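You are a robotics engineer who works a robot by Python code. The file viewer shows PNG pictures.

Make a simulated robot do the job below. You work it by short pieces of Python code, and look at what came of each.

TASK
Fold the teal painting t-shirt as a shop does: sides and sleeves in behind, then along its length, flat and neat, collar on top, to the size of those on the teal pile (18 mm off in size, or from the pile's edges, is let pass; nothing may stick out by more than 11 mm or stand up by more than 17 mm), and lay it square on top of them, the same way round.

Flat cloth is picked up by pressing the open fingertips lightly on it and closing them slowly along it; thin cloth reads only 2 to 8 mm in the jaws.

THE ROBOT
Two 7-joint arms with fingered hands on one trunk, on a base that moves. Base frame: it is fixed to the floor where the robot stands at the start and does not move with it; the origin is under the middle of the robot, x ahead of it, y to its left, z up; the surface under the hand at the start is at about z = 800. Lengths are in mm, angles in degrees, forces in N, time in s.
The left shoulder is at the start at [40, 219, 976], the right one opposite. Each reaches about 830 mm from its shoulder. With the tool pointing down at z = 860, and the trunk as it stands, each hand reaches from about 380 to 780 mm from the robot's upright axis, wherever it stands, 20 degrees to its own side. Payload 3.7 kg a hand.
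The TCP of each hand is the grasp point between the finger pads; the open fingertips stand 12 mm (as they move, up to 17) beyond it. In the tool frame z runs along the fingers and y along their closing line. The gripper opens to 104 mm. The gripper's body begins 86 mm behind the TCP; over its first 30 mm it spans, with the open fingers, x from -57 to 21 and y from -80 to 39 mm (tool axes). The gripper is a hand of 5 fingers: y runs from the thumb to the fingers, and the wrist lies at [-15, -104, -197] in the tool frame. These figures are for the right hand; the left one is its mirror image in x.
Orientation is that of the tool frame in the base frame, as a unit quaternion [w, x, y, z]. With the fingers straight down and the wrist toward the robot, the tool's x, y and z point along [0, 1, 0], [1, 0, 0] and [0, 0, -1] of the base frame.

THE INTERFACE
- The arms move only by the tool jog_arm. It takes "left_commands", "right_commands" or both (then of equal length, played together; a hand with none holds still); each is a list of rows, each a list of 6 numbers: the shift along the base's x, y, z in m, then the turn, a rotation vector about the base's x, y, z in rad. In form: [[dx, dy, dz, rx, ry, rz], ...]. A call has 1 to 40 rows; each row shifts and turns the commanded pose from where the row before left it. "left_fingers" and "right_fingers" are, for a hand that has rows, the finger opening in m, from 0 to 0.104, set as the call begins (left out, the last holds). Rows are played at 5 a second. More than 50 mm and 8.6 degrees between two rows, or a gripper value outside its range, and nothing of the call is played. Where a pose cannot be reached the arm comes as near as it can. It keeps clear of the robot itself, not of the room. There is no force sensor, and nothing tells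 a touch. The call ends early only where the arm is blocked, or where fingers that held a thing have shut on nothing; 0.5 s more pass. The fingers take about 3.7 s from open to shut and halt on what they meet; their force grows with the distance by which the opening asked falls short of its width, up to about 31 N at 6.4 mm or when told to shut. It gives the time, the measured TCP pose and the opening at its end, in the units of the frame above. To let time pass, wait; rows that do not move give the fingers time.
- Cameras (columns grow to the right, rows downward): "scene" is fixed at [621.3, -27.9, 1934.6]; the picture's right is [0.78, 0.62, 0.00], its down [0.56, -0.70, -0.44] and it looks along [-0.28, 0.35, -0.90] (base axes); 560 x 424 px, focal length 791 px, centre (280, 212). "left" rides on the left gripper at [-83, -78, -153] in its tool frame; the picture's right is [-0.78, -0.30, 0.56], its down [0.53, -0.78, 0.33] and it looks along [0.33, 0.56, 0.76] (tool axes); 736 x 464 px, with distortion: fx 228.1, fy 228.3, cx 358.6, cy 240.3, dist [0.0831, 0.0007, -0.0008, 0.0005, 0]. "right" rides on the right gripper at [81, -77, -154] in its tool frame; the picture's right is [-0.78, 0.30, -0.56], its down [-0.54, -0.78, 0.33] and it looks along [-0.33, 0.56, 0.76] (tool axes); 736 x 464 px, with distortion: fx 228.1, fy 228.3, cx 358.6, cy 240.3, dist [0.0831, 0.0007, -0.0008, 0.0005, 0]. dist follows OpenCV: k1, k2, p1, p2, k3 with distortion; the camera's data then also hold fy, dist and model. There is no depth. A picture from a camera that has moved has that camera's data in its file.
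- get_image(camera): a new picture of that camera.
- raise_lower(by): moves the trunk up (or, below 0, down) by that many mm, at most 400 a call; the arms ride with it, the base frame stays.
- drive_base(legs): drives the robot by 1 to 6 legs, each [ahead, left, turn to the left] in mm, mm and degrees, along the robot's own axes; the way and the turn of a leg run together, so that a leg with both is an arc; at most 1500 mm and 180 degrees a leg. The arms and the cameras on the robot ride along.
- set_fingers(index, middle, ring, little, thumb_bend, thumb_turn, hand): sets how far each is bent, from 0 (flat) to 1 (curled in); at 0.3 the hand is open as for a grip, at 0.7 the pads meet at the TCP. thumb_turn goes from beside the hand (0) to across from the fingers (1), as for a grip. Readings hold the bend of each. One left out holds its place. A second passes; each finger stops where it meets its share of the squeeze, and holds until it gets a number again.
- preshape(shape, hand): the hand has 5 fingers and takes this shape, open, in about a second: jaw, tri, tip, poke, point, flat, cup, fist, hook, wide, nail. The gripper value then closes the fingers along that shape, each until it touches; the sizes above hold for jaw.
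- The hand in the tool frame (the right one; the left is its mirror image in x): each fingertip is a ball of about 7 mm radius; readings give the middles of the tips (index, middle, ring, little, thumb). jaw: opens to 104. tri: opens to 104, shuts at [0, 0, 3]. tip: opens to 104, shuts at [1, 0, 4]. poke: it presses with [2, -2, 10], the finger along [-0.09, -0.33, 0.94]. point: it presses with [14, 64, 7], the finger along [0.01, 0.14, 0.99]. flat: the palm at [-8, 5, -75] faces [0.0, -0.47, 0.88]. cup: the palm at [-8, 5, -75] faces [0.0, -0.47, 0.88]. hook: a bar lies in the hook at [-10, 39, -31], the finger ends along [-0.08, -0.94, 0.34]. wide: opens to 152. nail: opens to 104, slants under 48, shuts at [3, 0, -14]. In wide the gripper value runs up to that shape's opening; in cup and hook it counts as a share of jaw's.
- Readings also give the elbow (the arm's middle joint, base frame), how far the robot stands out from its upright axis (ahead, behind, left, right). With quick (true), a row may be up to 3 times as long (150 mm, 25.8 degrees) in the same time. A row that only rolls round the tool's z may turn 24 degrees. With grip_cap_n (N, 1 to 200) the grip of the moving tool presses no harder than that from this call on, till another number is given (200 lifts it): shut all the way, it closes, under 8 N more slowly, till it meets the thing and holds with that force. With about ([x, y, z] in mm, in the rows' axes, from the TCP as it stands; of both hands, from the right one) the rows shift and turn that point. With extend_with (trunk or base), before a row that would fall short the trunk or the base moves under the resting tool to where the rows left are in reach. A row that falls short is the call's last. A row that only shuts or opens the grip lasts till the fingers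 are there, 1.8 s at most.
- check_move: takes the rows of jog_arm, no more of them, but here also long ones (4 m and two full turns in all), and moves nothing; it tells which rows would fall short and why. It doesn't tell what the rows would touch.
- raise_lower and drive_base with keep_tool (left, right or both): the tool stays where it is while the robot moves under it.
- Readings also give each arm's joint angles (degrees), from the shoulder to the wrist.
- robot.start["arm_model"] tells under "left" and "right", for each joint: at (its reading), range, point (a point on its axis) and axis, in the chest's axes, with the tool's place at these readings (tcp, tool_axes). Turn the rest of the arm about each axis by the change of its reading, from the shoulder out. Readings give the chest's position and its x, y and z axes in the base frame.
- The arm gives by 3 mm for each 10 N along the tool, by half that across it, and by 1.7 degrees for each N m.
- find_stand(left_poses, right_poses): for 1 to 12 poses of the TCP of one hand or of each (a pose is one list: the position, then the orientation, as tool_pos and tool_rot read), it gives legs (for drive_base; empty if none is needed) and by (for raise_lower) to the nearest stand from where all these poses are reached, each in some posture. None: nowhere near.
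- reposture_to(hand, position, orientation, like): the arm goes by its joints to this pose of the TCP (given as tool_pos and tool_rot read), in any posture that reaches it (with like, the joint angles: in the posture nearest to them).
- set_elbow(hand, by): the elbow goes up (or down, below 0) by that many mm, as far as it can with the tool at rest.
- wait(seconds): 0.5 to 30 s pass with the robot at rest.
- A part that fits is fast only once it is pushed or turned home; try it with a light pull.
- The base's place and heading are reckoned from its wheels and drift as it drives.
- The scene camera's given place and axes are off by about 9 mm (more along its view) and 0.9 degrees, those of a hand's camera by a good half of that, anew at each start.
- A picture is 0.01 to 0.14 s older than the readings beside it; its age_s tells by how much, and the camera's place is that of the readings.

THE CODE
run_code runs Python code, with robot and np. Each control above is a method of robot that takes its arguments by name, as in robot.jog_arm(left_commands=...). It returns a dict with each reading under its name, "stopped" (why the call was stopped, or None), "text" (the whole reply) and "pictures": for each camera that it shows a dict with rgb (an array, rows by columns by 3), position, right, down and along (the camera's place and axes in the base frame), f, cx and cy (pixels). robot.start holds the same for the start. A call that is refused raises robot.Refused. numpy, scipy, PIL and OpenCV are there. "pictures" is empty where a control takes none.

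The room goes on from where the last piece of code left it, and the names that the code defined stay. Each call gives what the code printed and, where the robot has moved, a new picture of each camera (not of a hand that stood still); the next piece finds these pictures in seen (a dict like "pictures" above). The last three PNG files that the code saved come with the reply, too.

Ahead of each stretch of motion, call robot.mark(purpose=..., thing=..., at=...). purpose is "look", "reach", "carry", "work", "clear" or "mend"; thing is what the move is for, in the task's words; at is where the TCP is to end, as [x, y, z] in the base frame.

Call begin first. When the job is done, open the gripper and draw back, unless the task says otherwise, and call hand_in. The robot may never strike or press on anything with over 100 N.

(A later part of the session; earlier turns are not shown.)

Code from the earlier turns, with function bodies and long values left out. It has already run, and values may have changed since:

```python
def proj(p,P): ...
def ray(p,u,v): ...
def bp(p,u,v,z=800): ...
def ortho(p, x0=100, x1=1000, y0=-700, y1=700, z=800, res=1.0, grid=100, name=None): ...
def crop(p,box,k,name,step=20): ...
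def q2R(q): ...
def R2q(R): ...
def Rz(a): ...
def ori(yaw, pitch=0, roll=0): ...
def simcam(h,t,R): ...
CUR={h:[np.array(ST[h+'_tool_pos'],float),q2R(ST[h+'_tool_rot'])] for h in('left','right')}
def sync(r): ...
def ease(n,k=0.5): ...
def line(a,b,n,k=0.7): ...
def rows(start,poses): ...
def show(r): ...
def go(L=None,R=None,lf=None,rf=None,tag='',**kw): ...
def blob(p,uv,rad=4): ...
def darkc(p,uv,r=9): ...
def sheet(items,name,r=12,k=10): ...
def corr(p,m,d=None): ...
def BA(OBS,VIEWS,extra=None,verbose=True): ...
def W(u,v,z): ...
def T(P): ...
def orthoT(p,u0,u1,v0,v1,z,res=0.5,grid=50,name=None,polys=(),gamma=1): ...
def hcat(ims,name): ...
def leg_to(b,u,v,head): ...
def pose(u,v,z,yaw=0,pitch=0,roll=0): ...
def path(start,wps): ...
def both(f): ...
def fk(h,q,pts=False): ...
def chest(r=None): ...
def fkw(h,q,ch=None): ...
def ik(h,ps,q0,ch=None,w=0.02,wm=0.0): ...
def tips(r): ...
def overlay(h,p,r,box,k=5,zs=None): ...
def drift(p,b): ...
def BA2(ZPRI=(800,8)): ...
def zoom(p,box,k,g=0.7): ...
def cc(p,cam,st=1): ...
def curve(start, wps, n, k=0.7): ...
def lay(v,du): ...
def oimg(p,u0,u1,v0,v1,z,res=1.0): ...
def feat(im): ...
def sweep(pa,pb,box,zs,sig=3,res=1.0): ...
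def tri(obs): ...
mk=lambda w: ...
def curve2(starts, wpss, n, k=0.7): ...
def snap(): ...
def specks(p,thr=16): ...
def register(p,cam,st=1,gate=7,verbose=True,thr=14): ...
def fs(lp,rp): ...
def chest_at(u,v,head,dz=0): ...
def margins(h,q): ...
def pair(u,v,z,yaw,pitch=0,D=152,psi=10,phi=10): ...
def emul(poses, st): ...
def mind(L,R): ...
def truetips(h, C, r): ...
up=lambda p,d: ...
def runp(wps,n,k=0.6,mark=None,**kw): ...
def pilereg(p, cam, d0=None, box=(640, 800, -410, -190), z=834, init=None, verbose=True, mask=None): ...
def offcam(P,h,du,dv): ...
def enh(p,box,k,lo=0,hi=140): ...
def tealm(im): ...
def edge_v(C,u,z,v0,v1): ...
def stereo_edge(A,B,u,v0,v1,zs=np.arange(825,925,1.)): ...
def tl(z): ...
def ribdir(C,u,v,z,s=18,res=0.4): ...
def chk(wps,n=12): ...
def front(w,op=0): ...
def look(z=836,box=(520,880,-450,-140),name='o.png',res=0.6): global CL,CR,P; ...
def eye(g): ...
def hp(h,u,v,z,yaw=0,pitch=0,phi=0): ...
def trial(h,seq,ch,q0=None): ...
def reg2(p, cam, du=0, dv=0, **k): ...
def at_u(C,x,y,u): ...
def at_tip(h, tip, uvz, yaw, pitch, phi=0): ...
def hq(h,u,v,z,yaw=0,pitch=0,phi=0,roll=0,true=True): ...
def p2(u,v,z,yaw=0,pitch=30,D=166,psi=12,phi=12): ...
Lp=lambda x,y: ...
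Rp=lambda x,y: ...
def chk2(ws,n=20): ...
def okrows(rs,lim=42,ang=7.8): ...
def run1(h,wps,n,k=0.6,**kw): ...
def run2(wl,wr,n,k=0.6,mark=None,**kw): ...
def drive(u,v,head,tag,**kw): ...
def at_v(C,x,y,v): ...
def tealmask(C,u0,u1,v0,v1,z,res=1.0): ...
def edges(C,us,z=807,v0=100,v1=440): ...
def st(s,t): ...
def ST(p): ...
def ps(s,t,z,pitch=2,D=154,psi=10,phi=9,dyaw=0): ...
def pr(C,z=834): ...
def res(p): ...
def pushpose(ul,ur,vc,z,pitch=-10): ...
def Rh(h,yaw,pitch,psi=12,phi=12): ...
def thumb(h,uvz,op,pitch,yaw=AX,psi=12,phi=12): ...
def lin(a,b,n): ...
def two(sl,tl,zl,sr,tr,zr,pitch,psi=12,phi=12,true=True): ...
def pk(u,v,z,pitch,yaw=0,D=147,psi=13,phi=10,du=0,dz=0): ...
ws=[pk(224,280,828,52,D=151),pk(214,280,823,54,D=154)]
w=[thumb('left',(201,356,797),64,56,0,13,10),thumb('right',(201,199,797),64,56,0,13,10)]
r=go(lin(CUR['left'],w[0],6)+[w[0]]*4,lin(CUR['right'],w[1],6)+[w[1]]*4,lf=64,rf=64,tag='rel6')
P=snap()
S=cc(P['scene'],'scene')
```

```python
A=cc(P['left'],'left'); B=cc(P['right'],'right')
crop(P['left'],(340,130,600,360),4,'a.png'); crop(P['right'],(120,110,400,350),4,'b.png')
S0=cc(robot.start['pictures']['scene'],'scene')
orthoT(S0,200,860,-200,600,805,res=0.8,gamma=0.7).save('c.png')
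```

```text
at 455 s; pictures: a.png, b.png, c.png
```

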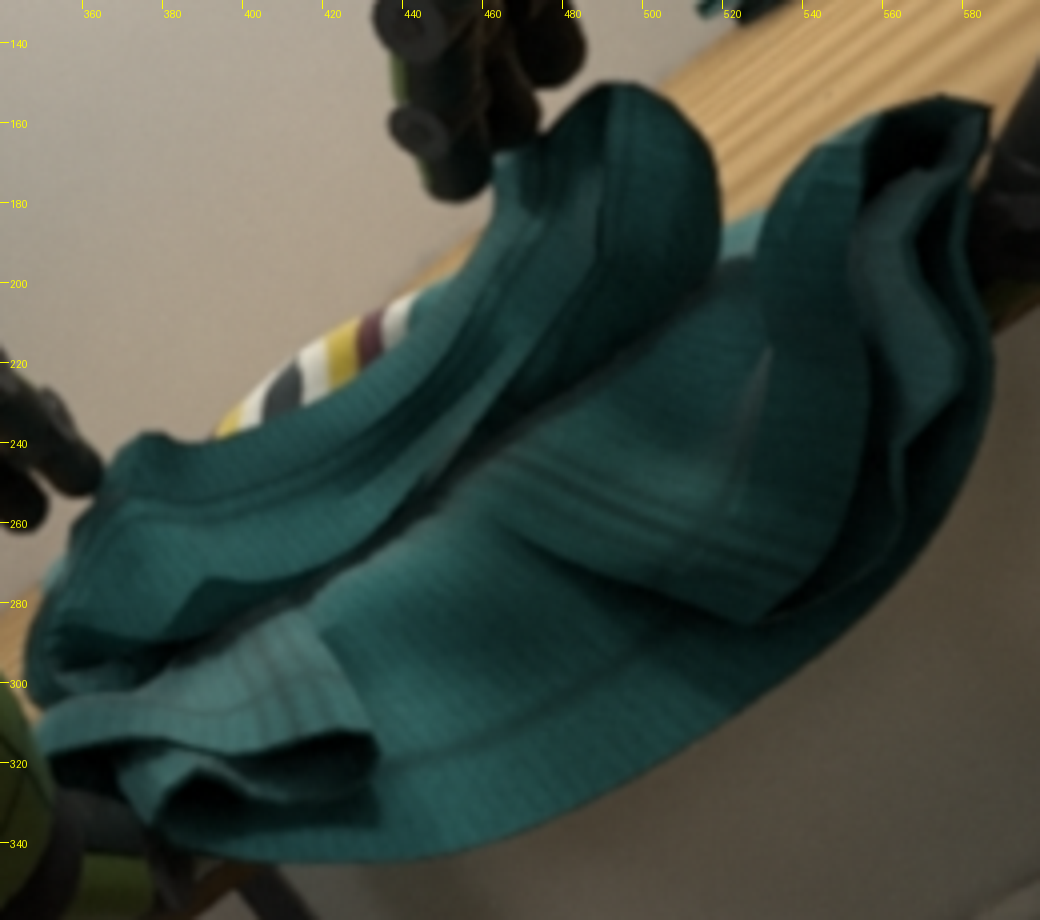

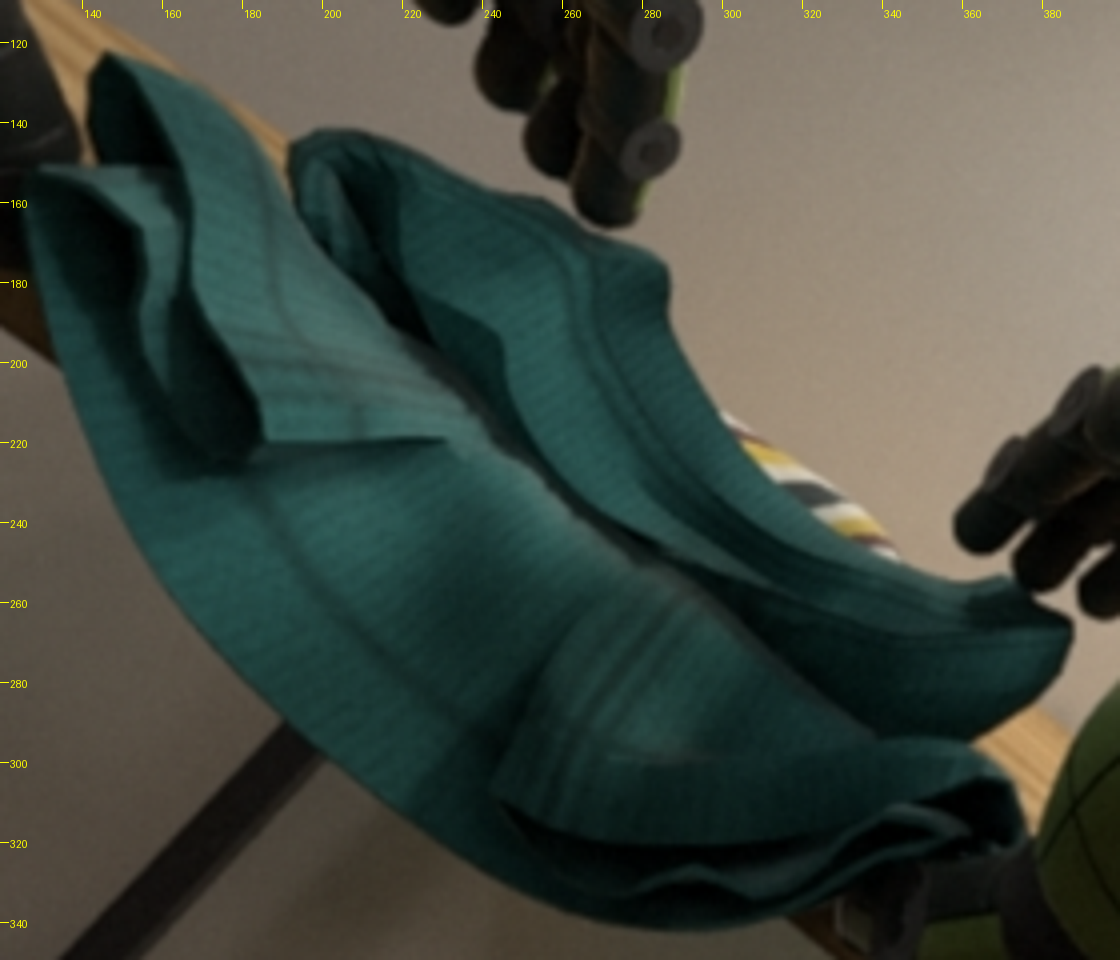

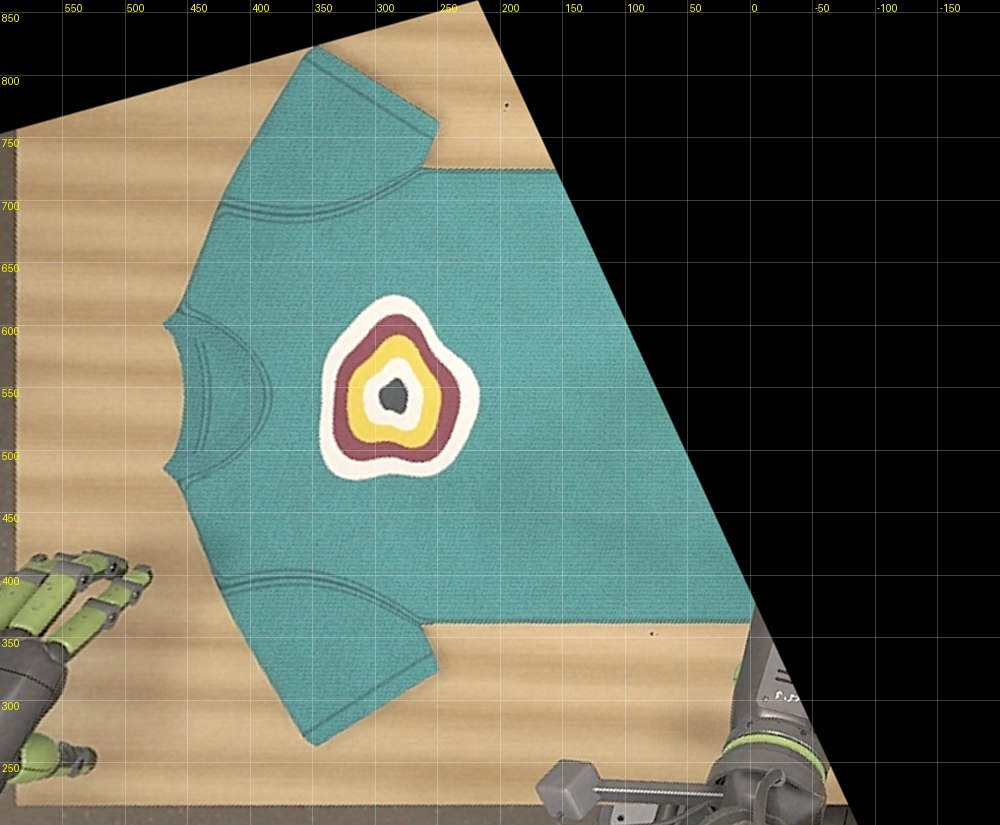

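```python
crop(P['scene'],(130,150,320,320),6,'a.png',step=10)
print('eye',tri([(S,(246.5,246.5)),(A,(410.5,227))]),tri([(S,(246.5,246.5)),(B,(323,232))]))
print('earL',tri([(A,(377,238)),(B,(284,174))]),'earR',tri([(A,(464,168)),(B,(370,254))]))
print('cams',T(A['position']).round(),T(B['position']).round())
```

```text
eye (array([354.4, 267.3, 834.8]), [array([ 0.3, -0.4]), array([ 0.5, -0.2])]) (array([355.8, 262.5, 839.9]), [array([-0.4,  1.1]), array([-0.7, -1.2])])
earL (array([251.3, 313. , 857.3]), [array([-1.4, -2.9]), array([-2.8,  2.1])]) earR (array([268.4, 204.7, 854.2]), [array([-0.1, -0.1]), array([-0.1,  0.1])])
cams [ 30. 313. 859.] [ 40. 239. 848.]
at 455 s; pictures: a.png
```

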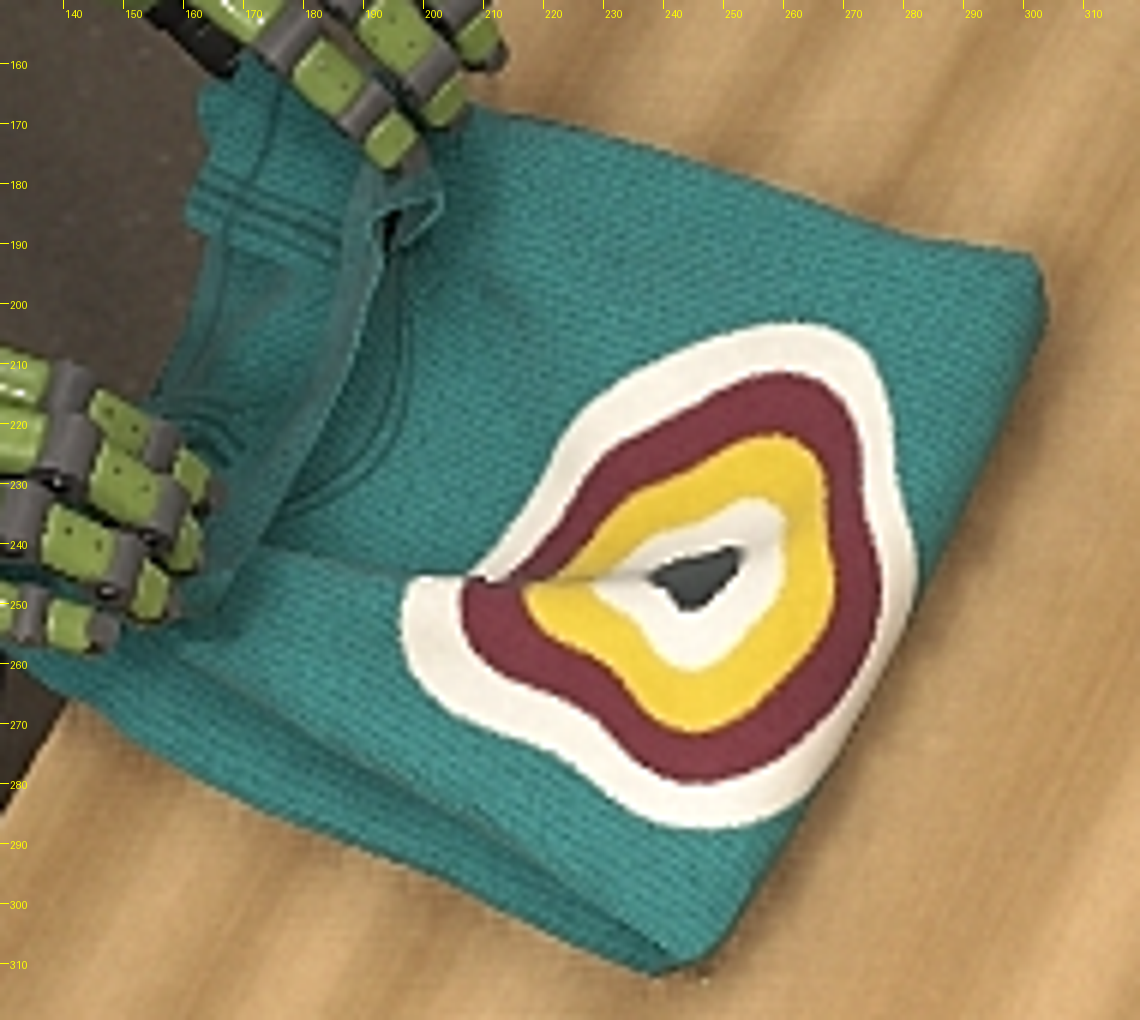

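```python
print('left cam, left shoulder')
for q,u in [((347,295),222),((350,280),224),((358,262),230),((368,245),238),((377,238),245)]: print(q,at_u(A,*q,u),at_u(A,*q,u+10))
print('right cam, left shoulder')
for q,u in [((193,150),222),((203,142),224),((230,152),230),((255,160),238),((284,174),245)]: print(q,at_u(B,*q,u))
print('right cam, right shoulder')
for q,u in [((370,254),248),((380,260),240),((387,267),235),((380,282),226),((362,295),224)]: print(q,at_u(B,*q,u))
print('left cam, right shoulder')
for q,u in [((464,168),248),((476,162),240),((493,150),235),((515,165),226),((519,195),224)]: print(q,at_u(A,*q,u))
print('hem top at the edge',at_u(B,340,294,212),at_u(A,380,297,212))
print('scene ears',[T(bp(S,*q,z)).round(1) for q,z in (((202,183),855),((165,256),853),((180,225),848))])
for h in('left','right'):
    t=np.array(r[h+'_tool_pos']); print(h,[T(x).round() for x in t+np.array(r[h+'_fingertips'])@q2R(r[h+'_tool_rot']).T])
print([T(bp(S,*q,z)).round(1) for q,z in (((197,176),862),((206,168),863),((165,231),862),((162,243),863))])
```

```text
left cam, left shoulder
(347, 295) [222.  363.7 833.2] [232.  366.3 831.9]
(350, 280) [224.  354.1 841.3] [234.  356.2 840.4]
(358, 262) [230.  339.8 848.7] [240.  341.2 848.2]
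(368, 245) [238.  324.  854.7] [248.  324.5 854.5]
(377, 238) [245.  313.6 854.4] [255.  313.6 854.2]
right cam, left shoulder
(193, 150) [222.  358.7 830.3]
(203, 142) [224.  358.7 839.1]
(230, 152) [230.  344.6 845.7]
(255, 160) [238.  331.5 853.3]
(284, 174) [245.  310.1 860. ]
right cam, right shoulder
(370, 254) [248.  207.7 853.8]
(380, 260) [240.  198.7 855.1]
(387, 267) [235.  191.1 854.1]
(380, 282) [226.  190.  840.6]
(362, 295) [224.  195.5 823.4]
left cam, right shoulder
(464, 168) [248.  214.  854.5]
(476, 162) [240.  207.4 852.2]
(493, 150) [235.  194.4 851.4]
(515, 165) [226.  194.8 831.9]
(519, 195) [224.  207.6 811.9]
hem top at the edge [212.  211.9 815.4] [212.  341.2 817.1]
scene ears [array([250.9, 325.9, 855. ]), array([256.8, 195.6, 853. ]), array([251.5, 251.3, 848. ])]
left [array([243., 332., 859.]), array([247., 348., 861.]), array([249., 365., 865.]), array([241., 381., 869.]), array([200., 356., 797.])]
right [array([242., 223., 860.]), array([247., 206., 861.]), array([249., 191., 866.]), array([243., 175., 876.]), array([200., 198., 798.])]
[array([240.7, 330.3, 862. ]), array([247.1, 348.2, 863. ]), array([240.6, 228. , 862. ]), array([246.2, 208.7, 863. ])]
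at 455 s; pictures: none, as the robot has not moved
```

```python
def both(fl,fr): return [fl,fr]
ws=[[thumb('left',(180,356,784),90,56,0,13,10),thumb('right',(180,199,784),90,56,0,13,10)],
    [thumb('left',(155,356,788),90,52,0,13,10),thumb('right',(155,199,788),90,52,0,13,10)],
    [thumb('left',(150,356,820),90,35,0,14,12),thumb('right',(150,199,820),90,35,0,14,12)],
    [thumb('left',(168,355,838),90,20,0,15,13),thumb('right',(168,197,838),90,20,0,15,13)]]
for w in ws: print(T(w[0][0]).round(),T(w[1][0]).round(),T(w[1][0]+w[1][1]@np.array([6,52,3.5])).round())
r=run2([w[0] for w in ws],[w[1] for w in ws],14,mark=('reach','shoulders of the teal t-shirt'),lf=90,rf=90,tag='outhem')
P=snap(); S=cc(P['scene'],'scene')
hcat([enh(P['left'],(230,80,690,440),2,0,150),enh(P['right'],(46,80,506,440),2,0,150)],'a.png')
```

```text
[207. 345. 828.] [207. 210. 828.] [236. 228. 868.]
[185. 345. 830.] [185. 210. 830.] [217. 228. 867.]
[190. 344. 852.] [190. 211. 852.] [232. 230. 878.]
[215. 342. 858.] [215. 210. 858.] [261. 230. 873.]
t 458.1 stopped None base [-350.7, 207.9, 14.1] chest [-347.8, 204.1, 1037.6]
  left [125.0, 383.3, 857.9] [0.168, 0.716, 0.674, 0.07] w 90.4 j [103.3, 41.6, -112.1, 122.8, 30.6, -52.5, 94.3] elb [-175.0, 676.0, 1088.0]
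  right [156.6, 255.7, 859.0] [0.027, 0.483, 0.857, 0.177] w 90.1 j [93.6, 46.4, -100.4, 123.6, 32.7, -55.9, 84.4] elb [21.1, -152.1, 1049.1]
   err left [-1.  -0.5 -0. ]   err right [-1.3 -0.1  1.1]
left tcp [214.  341.7 857.9] bend [0.35, 0.35, 0.36, 0.36, 0.35, 0.98] 
   tool [[-5.8, 52.2, 3.8], [11.5, 51.9, 3.6], [28.0, 52.1, 0.1], [43.2, 52.2, -16.5], [-0.2, -52.8, 2.8]] 
   lowest z [865.6 863.5 864.7 878.3 830.6]
right tcp [213.8 210.2 859. ] bend [0.35, 0.35, 0.36, 0.36, 0.36, 0.98] 
   tool [[5.5, 52.1, 3.9], [-11.1, 52.1, 4.0], [-27.1, 51.9, -0.1], [-41.9, 51.1, -15.8], [-0.5, -52.8, 2.6]] 
   lowest z [866.2 864.  865.8 878.4 832.1]
at 458 s; pictures: scene, right, left, a.png
```

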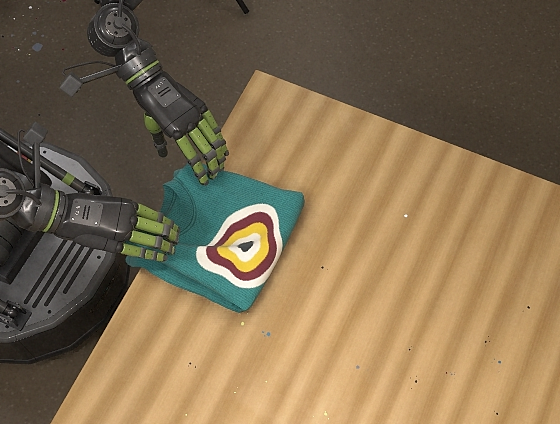

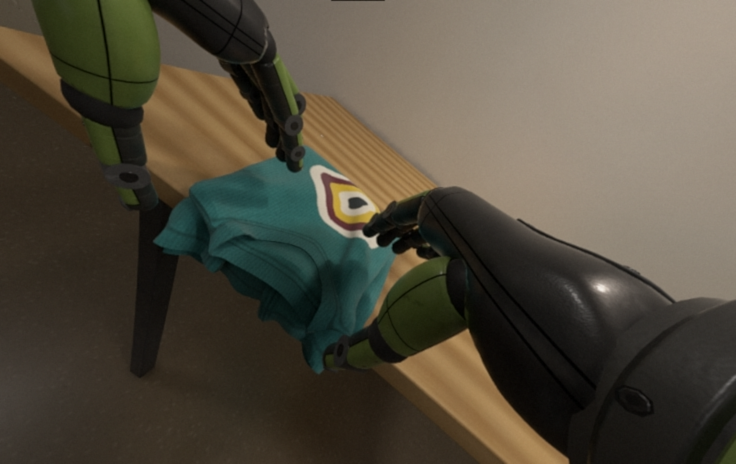

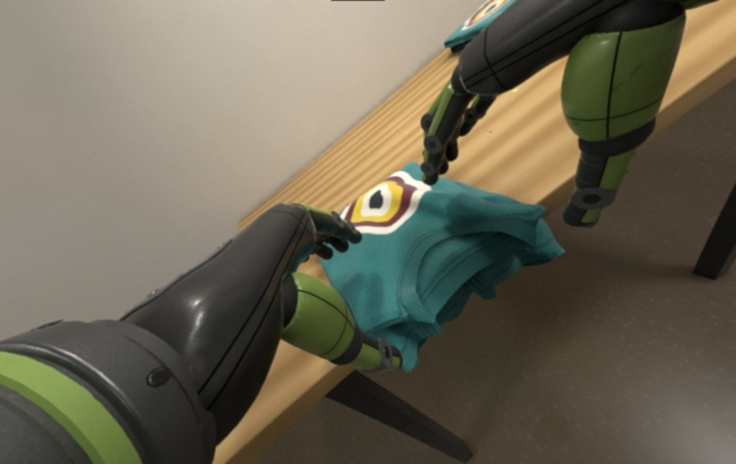

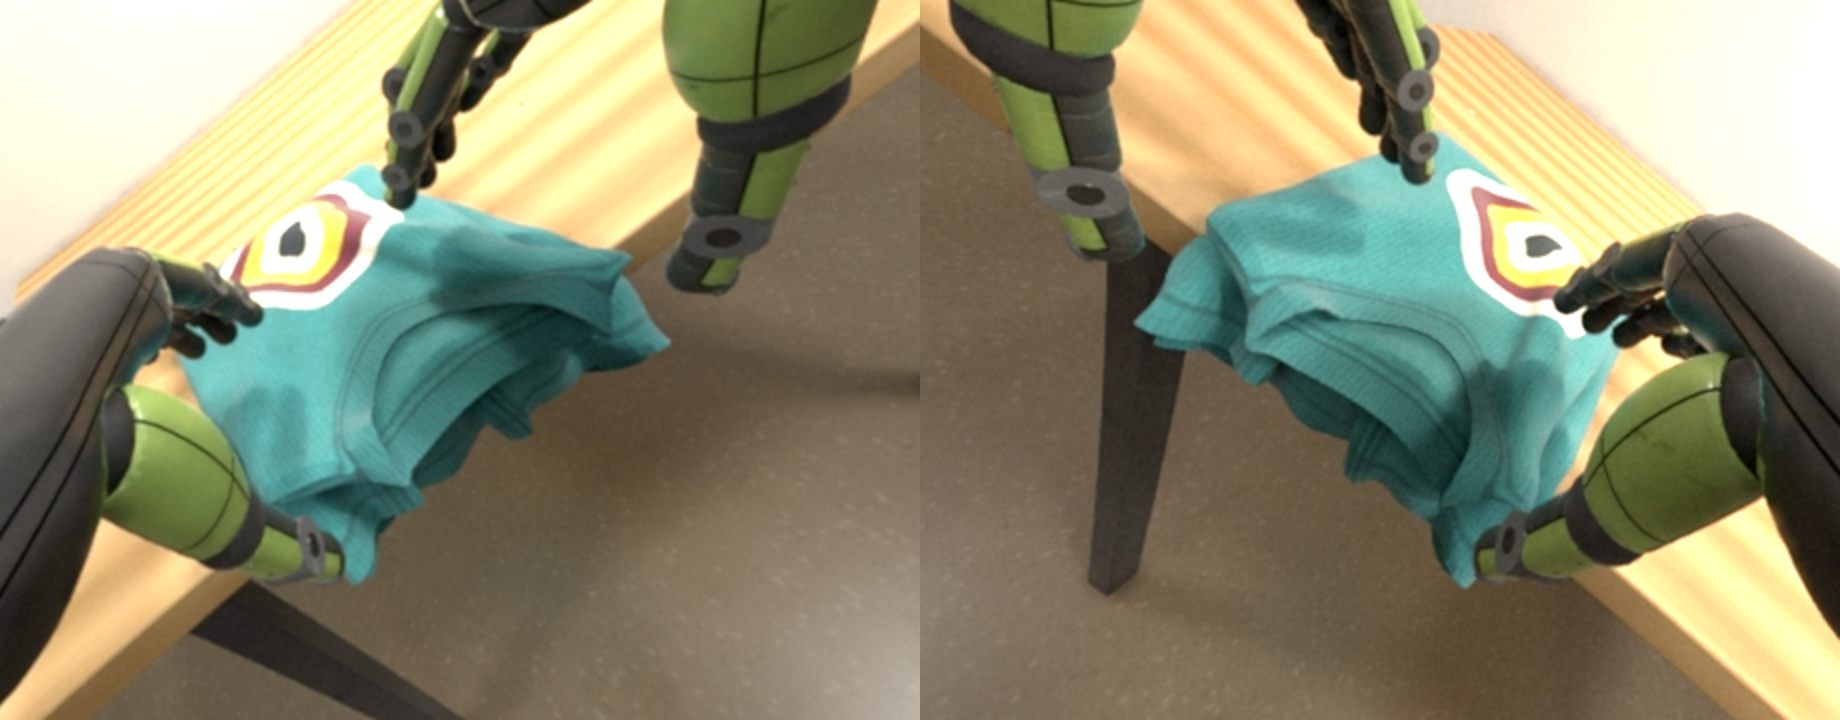

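```python
A=cc(P['left'],'left'); B=cc(P['right'],'right')
crop(P['left'],(340,180,580,390),4.4,'a.png'); crop(P['right'],(140,170,380,390),4.4,'b.png')
orthoT(S,130,430,140,430,815,res=0.35,gamma=0.7).save('c.png')
```

```text
Traceback (most recent call last):
  File "code197", line 2, in <module>
    crop(P['left'],(340,180,580,390),4.4,'a.png'); crop(P['right'],(140,170,380,390),4.4,'b.png')
    ~~~~^^^^^^^^^^^^^^^^^^^^^^^^^^^^^^^^^^^^^^^^^
  File "code3", line 5, in crop
    im=Image.fromarray(p['rgb']).crop(box); im=im.resize((im.width*k,im.height*k),Image.BICUBIC)
                                               ~~~~~~~~~^^^^^^^^^^^^^^^^^^^^^^^^^^^^^^^^^^^^^^^^
TypeError: 'float' object cannot be interpreted as an integer
at 458 s; pictures: none, as the robot has not moved
```

```python
crop(P['left'],(340,180,580,390),4,'a.png'); crop(P['right'],(140,170,380,390),4,'b.png')
orthoT(S,130,430,140,430,815,res=0.35,gamma=0.7).save('c.png')
```

```text
at 458 s; pictures: a.png, b.png, c.png
```

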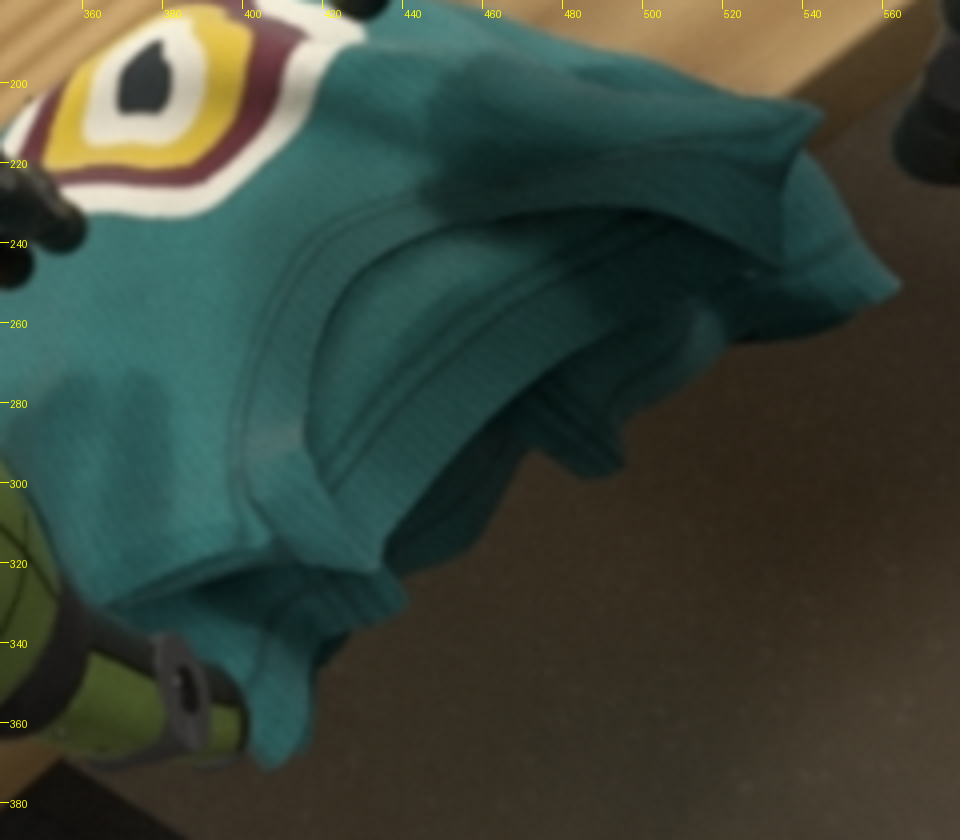

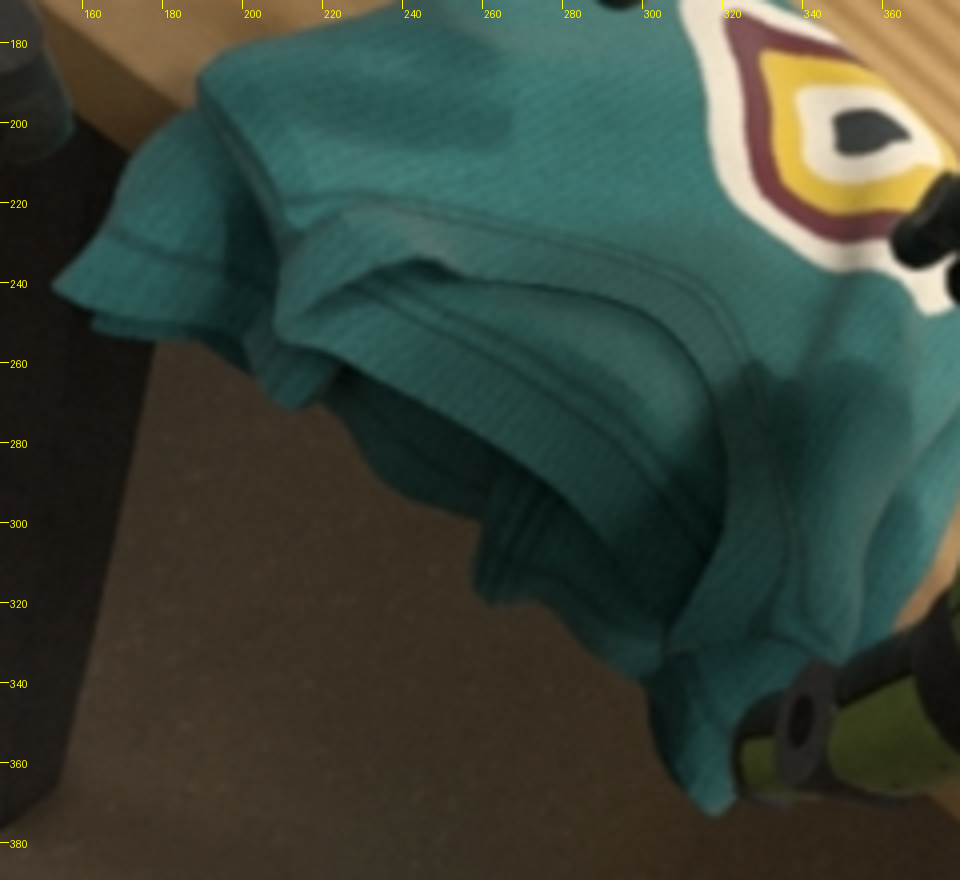

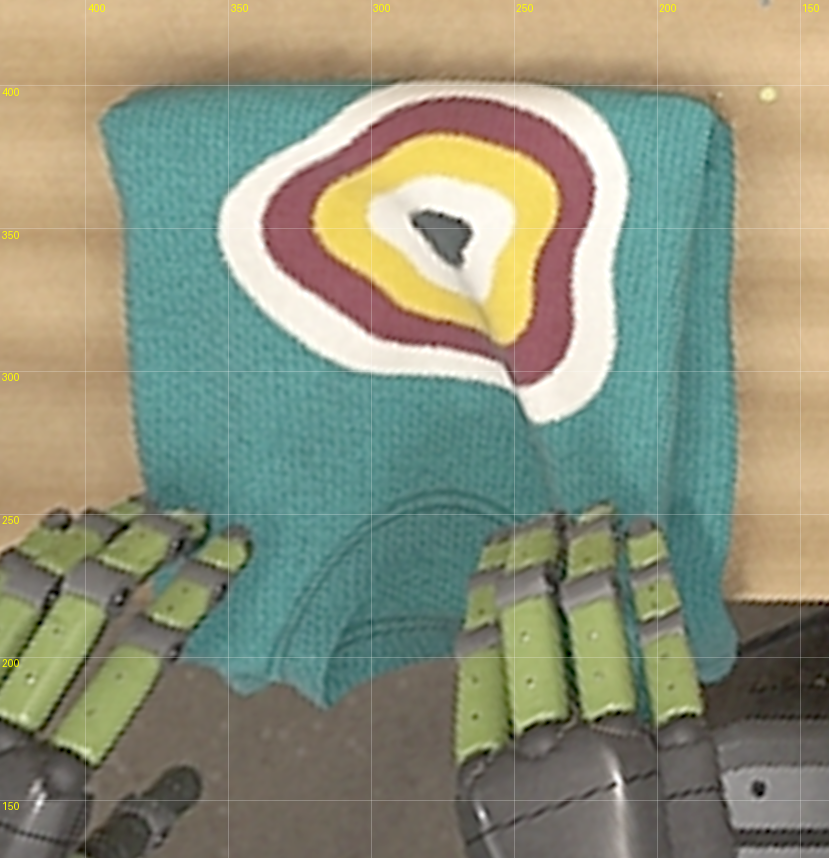

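```python
for nm,a,b in [('L shoulder corner',(366,331),(189,189)),('L neck base',(403,316),(213,226)),('L ear',(435,321),(208,252)),('R ear',(535,247),(306,333)),('R neck base',(537,217),(337,328)),('R shoulder corner',(545,208),(350,335)),('hem L',(408,371),(152.5,241)),('hem R',(565,251),(319,373)),('L flap in',(441,330),(213,271)),('R flap in',(494,297),(262,320)),('eye',(375.5,200),(356,203))]:
    print(nm,tri([(A,a),(B,b)]))
q=proj(S,W(183,316,815)); print('L ear w/ scene',tri([(S,q),(A,(435,321))]),tri([(S,q),(B,(208,252))]))
q=proj(S,W(348,275,815)); print('eye w/ scene',tri([(S,q),(A,(375.5,200))]),tri([(S,q),(B,(356,203))]))
```

```text
L shoulder corner (array([212.6, 368.2, 816.2]), [array([-1.4, -2.8]), array([-3.1,  1.7])])
L neck base (array([205. , 333.1, 808. ]), [array([-1.1, -1.8]), array([-1.9,  1.3])])
L ear (array([182.6, 313.8, 809.1]), [array([-1.6, -2.3]), array([-2.5,  1.7])])
R ear (array([180.5, 215.5, 808.8]), [array([-1.6, -1.5]), array([-1.4,  1.6])])
R neck base (array([191.4, 198.7, 822.4]), [array([-1.6, -1.6]), array([-1.5,  1.7])])
R shoulder corner (array([196.2, 185.9, 819. ]), [array([-1.8, -1.8]), array([-1.6,  1.9])])
hem L (array([181.4, 360.1, 777.4]), [array([-1.4, -2.5]), array([-2.9,  1.5])])
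hem R (array([187.6, 180.6, 762. ]), [array([-1.6, -1.3]), array([-1.2,  1.6])])
L flap in (array([194.4, 313.9, 771.1]), [array([-1.6, -2.4]), array([-2.6,  1.8])])
R flap in (array([195.8, 252.5, 755. ]), [array([-1.4, -1.5]), array([-1.5,  1.4])])
eye (array([374.9, 264.5, 823.5]), [array([-0.5, -0.9]), array([-0.7,  0.7])])
L ear w/ scene (array([180.7, 315.9, 810.6]), [array([-1. ,  0.8]), array([-2.7,  0.3])]) (array([182.8, 314.5, 813.3]), [array([-0.4,  1.2]), array([-2.1, -2.3])])
eye w/ scene (array([352.5, 268.1, 834.4]), [array([ 0.3, -0.4]), array([ 0.4, -0.1])]) (array([353. , 263.9, 837.4]), [array([-0.7,  1.3]), array([-0.9, -1.5])])
at 458 s; pictures: none, as the robot has not moved
```

```python
def th2(l,r_,op,pitch,psi=15,phi=18): return [thumb('left',l,op,pitch,0,psi,phi),thumb('right',r_,op,pitch,0,psi,phi)]
ws=[th2((150,338,818),(150,198,820),52,38,15,16),th2((156,324,792),(156,198,800),52,55),th2((172,322,790),(174,198,801),52,57)]
ch=chest()
for i,h in enumerate(('left','right')): trial(h,[w[i] for w in ws],ch)
w=ws[-1]; print(T(w[0][0]+w[0][1]@np.array([-83,-78,-153])).round(),T(w[1][0]+w[1][1]@np.array([81,-77,-154])).round(),T(w[0][0]+w[0][1]@np.array([-6,33,4])).round())
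r=run2([w[0] for w in ws],[w[1] for w in ws],12,mark=('reach','collar of the teal t-shirt'),lf=52,rf=52,tag='precollar')
P=snap(); S=cc(P['scene'],'scene')
hcat([enh(P['left'],(280,110,640,400),2.5,0,130),enh(P['right'],(96,80,456,370),2.5,0,130)],'a.png')
```

```text
left  err 0.0 q [  88.   43. -113.  134.   -7.  -68.  105.] min margin 10.0 elbow [  -5.  703. 1024.] wrist [ -5. 423. 935.]
left  err 0.0 q [  77.   39. -119.  129.  -37.  -76.  110.] min margin 15.0 elbow [  1. 685. 973.] wrist [-24. 416. 859.]
left  err 0.0 q [  77.   38. -119.  125.  -39.  -75.  111.] min margin 19.0 elbow [  3. 681. 971.] wrist [-10. 414. 850.]
right  err 0.0 q [  78.   51. -102.  136.   -7.  -63.   96.] min margin 8.0 elbow [ -39. -174.  990.] wrist [ -6. 113. 937.]
right  err 0.0 q [  67.   51. -106.  132.  -41.  -65.  104.] min margin 12.0 elbow [ -53. -174.  949.] wrist [-24. 106. 867.]
right  err 0.0 q [  68.   50. -106.  129.  -42.  -63.  106.] min margin 15.0 elbow [ -49. -171.  949.] wrist [ -8. 106. 861.]
[ -1. 304. 842.] [  1. 214. 855.] [206. 299. 843.]
t 460.7 stopped None base [-350.7, 207.9, 14.1] chest [-348.3, 204.0, 1036.3]
  left [105.8, 349.3, 818.9] [0.334, 0.684, 0.572, 0.306] w 51.7 j [78.0, 37.2, -119.1, 125.7, -38.1, -75.6, 111.2] elb [-160.0, 661.2, 973.0]
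  right [132.9, 245.4, 829.7] [0.217, 0.387, 0.803, 0.398] w 50.9 j [67.1, 51.1, -105.0, 129.2, -41.9, -62.6, 105.1] elb [-11.2, -178.9, 948.9]
   err left [-0.3 -0.9  0. ]   err right [-1.3 -0.3 -0.2]
left tcp [187.2 313.3 818.9] bend [0.5, 0.5, 0.5, 0.5, 0.5, 1.0] 
   tool [[-5.0, 32.6, 3.9], [11.2, 33.4, 3.3], [28.1, 34.4, -0.2], [43.0, 35.0, -12.0], [0.0, -33.9, 2.3]] 
   lowest z [835.7 837.3 840.8 848.8 783.2]
right tcp [188.3 206.  829.7] bend [0.5, 0.5, 0.5, 0.5, 0.51, 1.0] 
   tool [[5.7, 32.9, 4.6], [-10.9, 32.8, 4.0], [-27.2, 34.3, -0.1], [-42.8, 36.3, -11.5], [-0.2, -33.9, 2.8]] 
   lowest z [846.3 847.3 851.5 860.5 793.7]
at 461 s; pictures: scene, right, left, a.png
```

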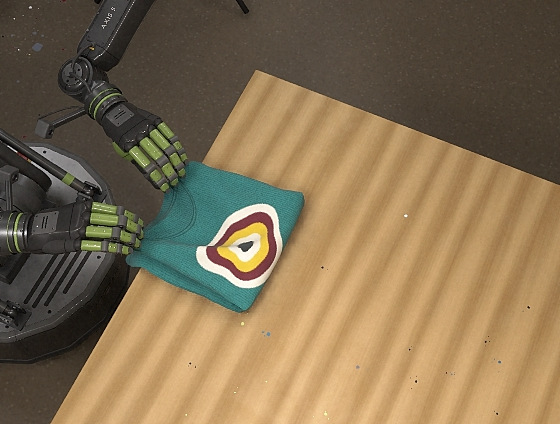

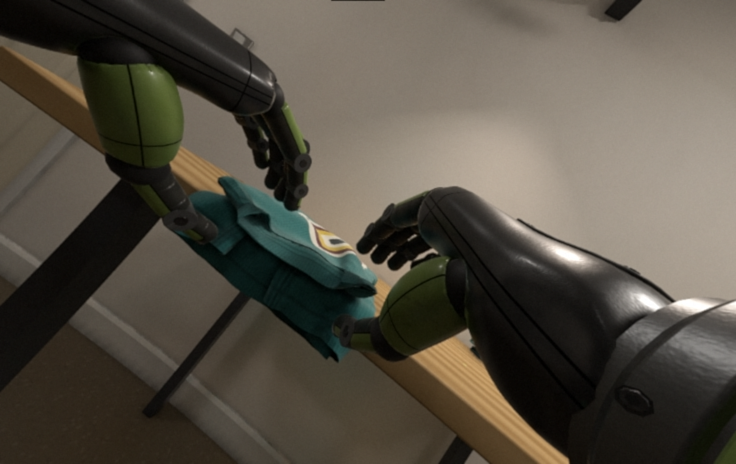

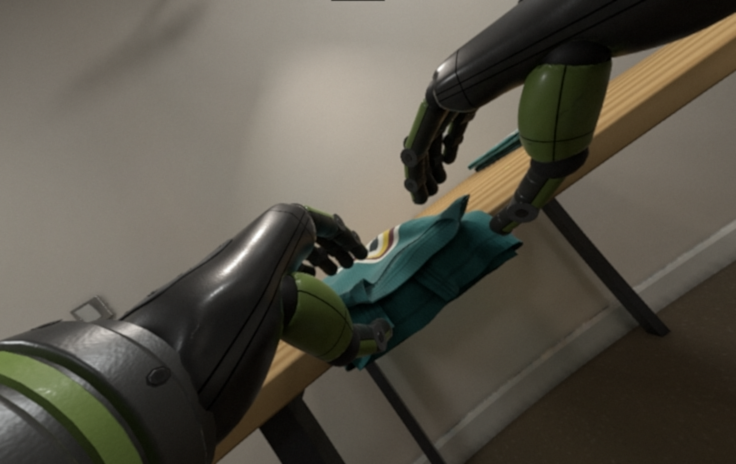

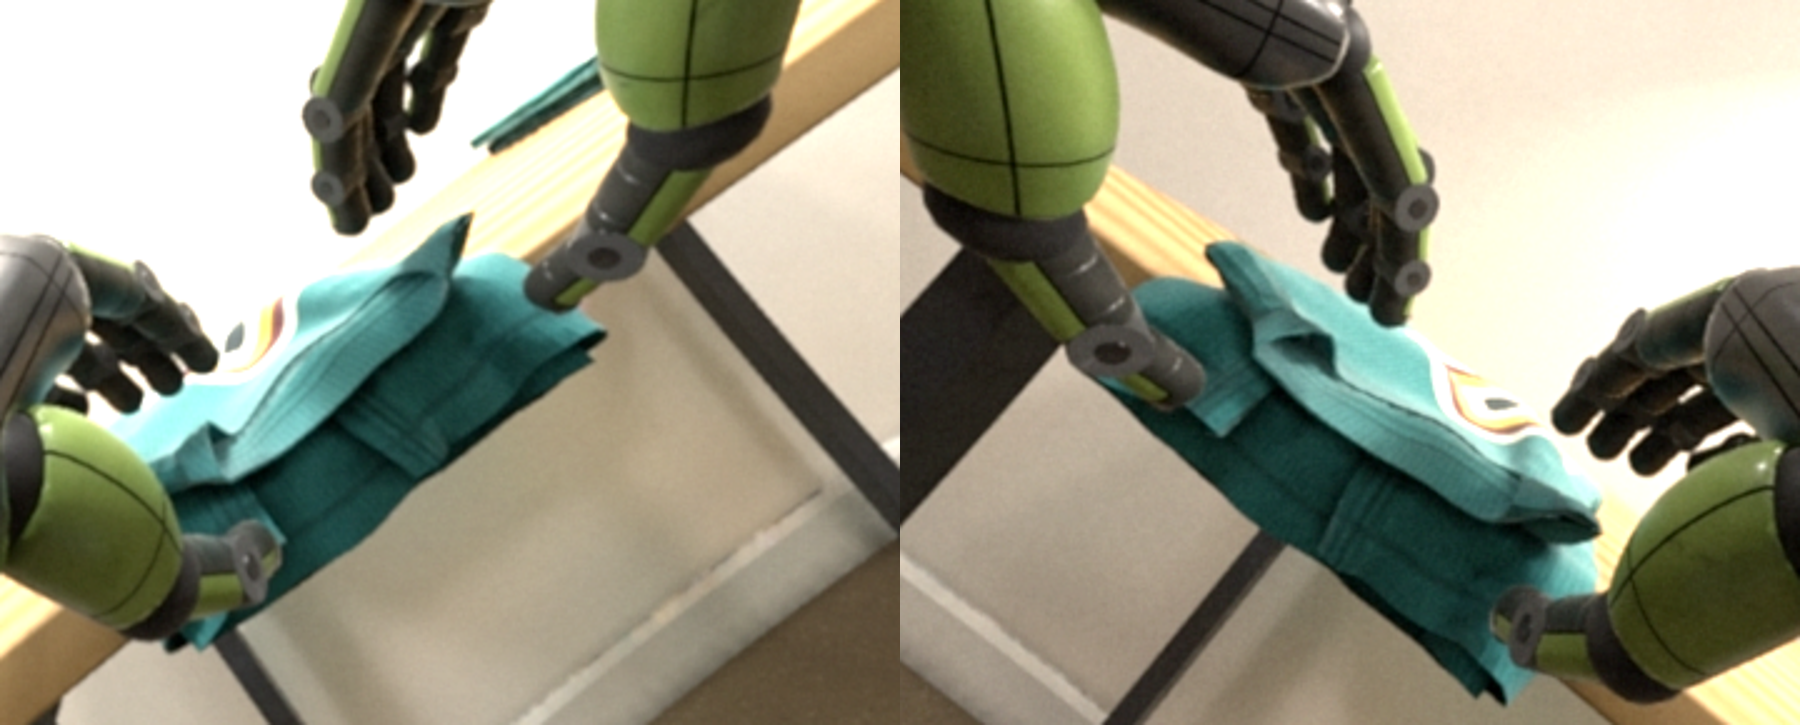

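```python
ws=[th2((191,322,793),(193,199,804),52,57),th2((198,323,803),(201,200,813),52,57),th2((206,325,816),(208,201,822),52,57)]
r=run2([w[0] for w in ws],[w[1] for w in ws],8,mark=('reach','collar of the teal t-shirt'),tag='undercollar')
P=snap(); S=cc(P['scene'],'scene')
hcat([enh(P['left'],(300,130,580,380),3.2,0,130),enh(P['right'],(140,110,420,360),3.2,0,130)],'a.png')
```

```text
t 463.4 stopped None base [-350.7, 207.9, 14.1] chest [-348.2, 204.0, 1036.6]
  left [137.4, 360.7, 844.8] [0.335, 0.684, 0.57, 0.309] w 52.1 j [82.8, 38.3, -116.7, 123.0, -33.3, -69.6, 111.9] elb [-160.1, 666.2, 996.0]
  right [165.1, 256.6, 850.7] [0.217, 0.388, 0.802, 0.399] w 50.9 j [71.9, 49.7, -102.9, 125.4, -35.9, -58.6, 105.1] elb [-0.0, -171.1, 963.9]
   err left [-1.  -0.6 -0.1]   err right [-1.4 -0.2 -0.2]
left tcp [220.6 316.7 844.8] bend [0.5, 0.5, 0.5, 0.5, 0.5, 1.0] 
   tool [[-5.0, 32.6, 3.9], [11.2, 33.4, 3.3], [28.1, 34.4, -0.2], [43.0, 35.0, -12.0], [0.0, -33.9, 2.3]] 
   lowest z [861.7 863.4 866.9 874.9 809. ]
right tcp [222.3 209.  850.7] bend [0.5, 0.5, 0.5, 0.5, 0.51, 1.0] 
   tool [[5.7, 32.9, 4.6], [-10.9, 32.8, 4.0], [-27.2, 34.3, -0.1], [-42.8, 36.3, -11.5], [-0.2, -33.9, 2.8]] 
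   lowest z [867.4 868.3 872.5 881.4 814.7]
at 466 s; pictures: scene, right, left, a.png
```

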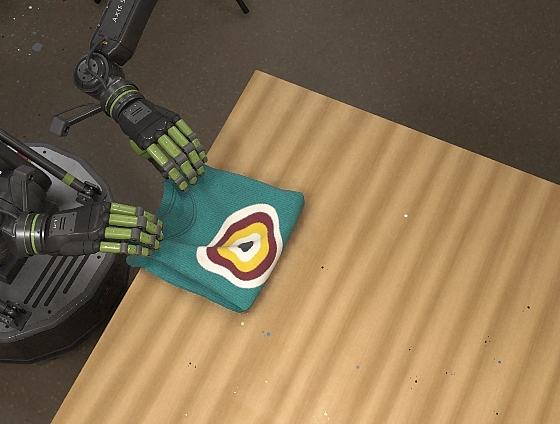

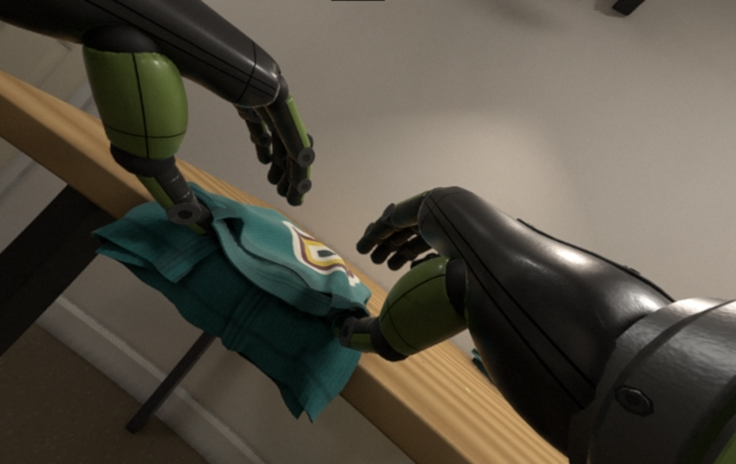

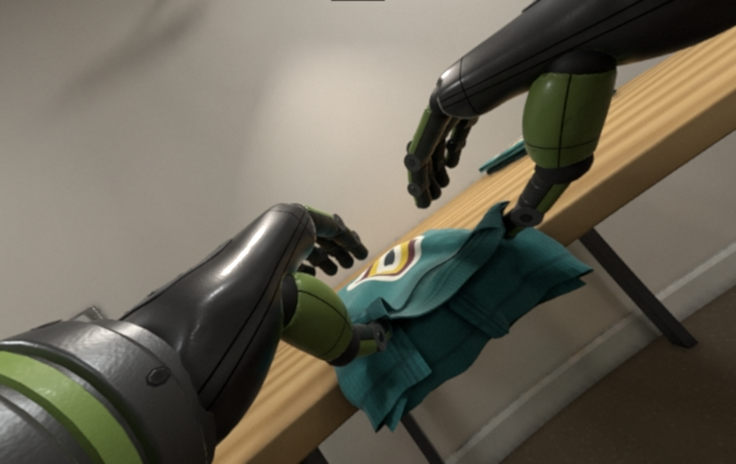

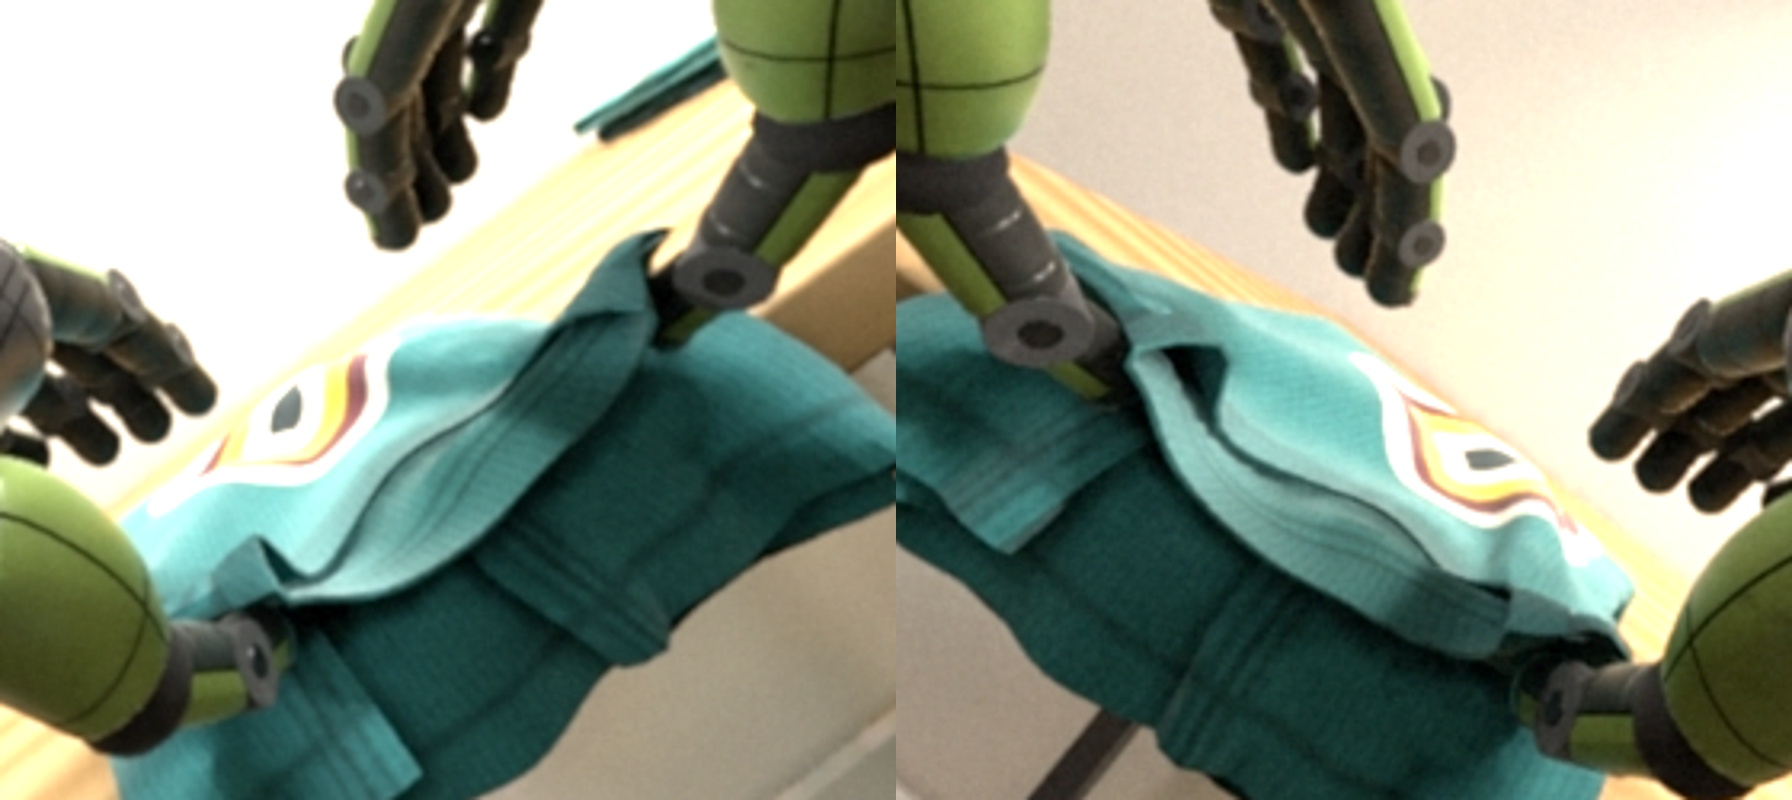

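```python
w=th2((212,326,822),(213,201,827),4,55)
print(T(w[0][0]).round(),T(w[1][0]).round())
robot.mark(purpose='reach',thing='collar of the teal t-shirt',at=w[1][0].round().tolist())
r=go(lin(CUR['left'],w[0],5)+[w[0]]*6,lin(CUR['right'],w[1],5)+[w[1]]*6,lf=0,rf=0,tag='closecollar'); tips(r)
P=snap(); S=cc(P['scene'],'scene')
hcat([enh(P['left'],(300,130,580,380),3.2,0,130),enh(P['right'],(140,110,420,360),3.2,0,130)],'a.png')
orthoT(S,130,430,140,430,815,res=0.35,gamma=0.7).save('c.png')
```

```text
[215. 324. 831.] [216. 203. 836.]
t 469.0 stopped None base [-350.7, 207.9, 14.1] chest [-348.3, 204.0, 1035.9]
  left [129.8, 366.2, 831.7] [0.329, 0.687, 0.577, 0.295] w 0.0 j [82.6, 39.2, -118.4, 123.6, -33.5, -69.4, 113.4] elb [-163.9, 668.9, 994.1]
  right [159.4, 248.6, 837.0] [0.208, 0.392, 0.806, 0.391] w 0.0 j [71.7, 50.7, -104.9, 125.9, -36.6, -58.7, 106.5] elb [-2.9, -176.1, 963.9]
   err left [-0.7 -0.6  0.4]   err right [-1.5 -0.4  0.7]
left tcp [214.5 323.9 831.7] bend [0.69, 0.7, 0.71, 0.72, 0.7, 1.0] 
   tool [[-7.2, 3.5, 4.6], [10.7, 3.2, 5.2], [28.7, -0.5, 1.3], [41.5, 1.5, -12.9], [0.8, -9.5, 4.3]] 
   lowest z [824.5 824.3 824.2 834.8 814.6]
right tcp [214.8 202.7 837. ] bend [0.7, 0.7, 0.72, 0.72, 0.7, 1.0] 
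   tool [[3.3, 6.0, 3.6], [-11.8, 2.2, 4.3], [-26.7, -0.1, -0.3], [-43.2, 1.0, -11.6], [-0.5, -10.1, 4.1]] 
   lowest z [832.5 829.5 830.9 839.1 819.5]
at 470 s; pictures: scene, right, left, a.png, c.png
```

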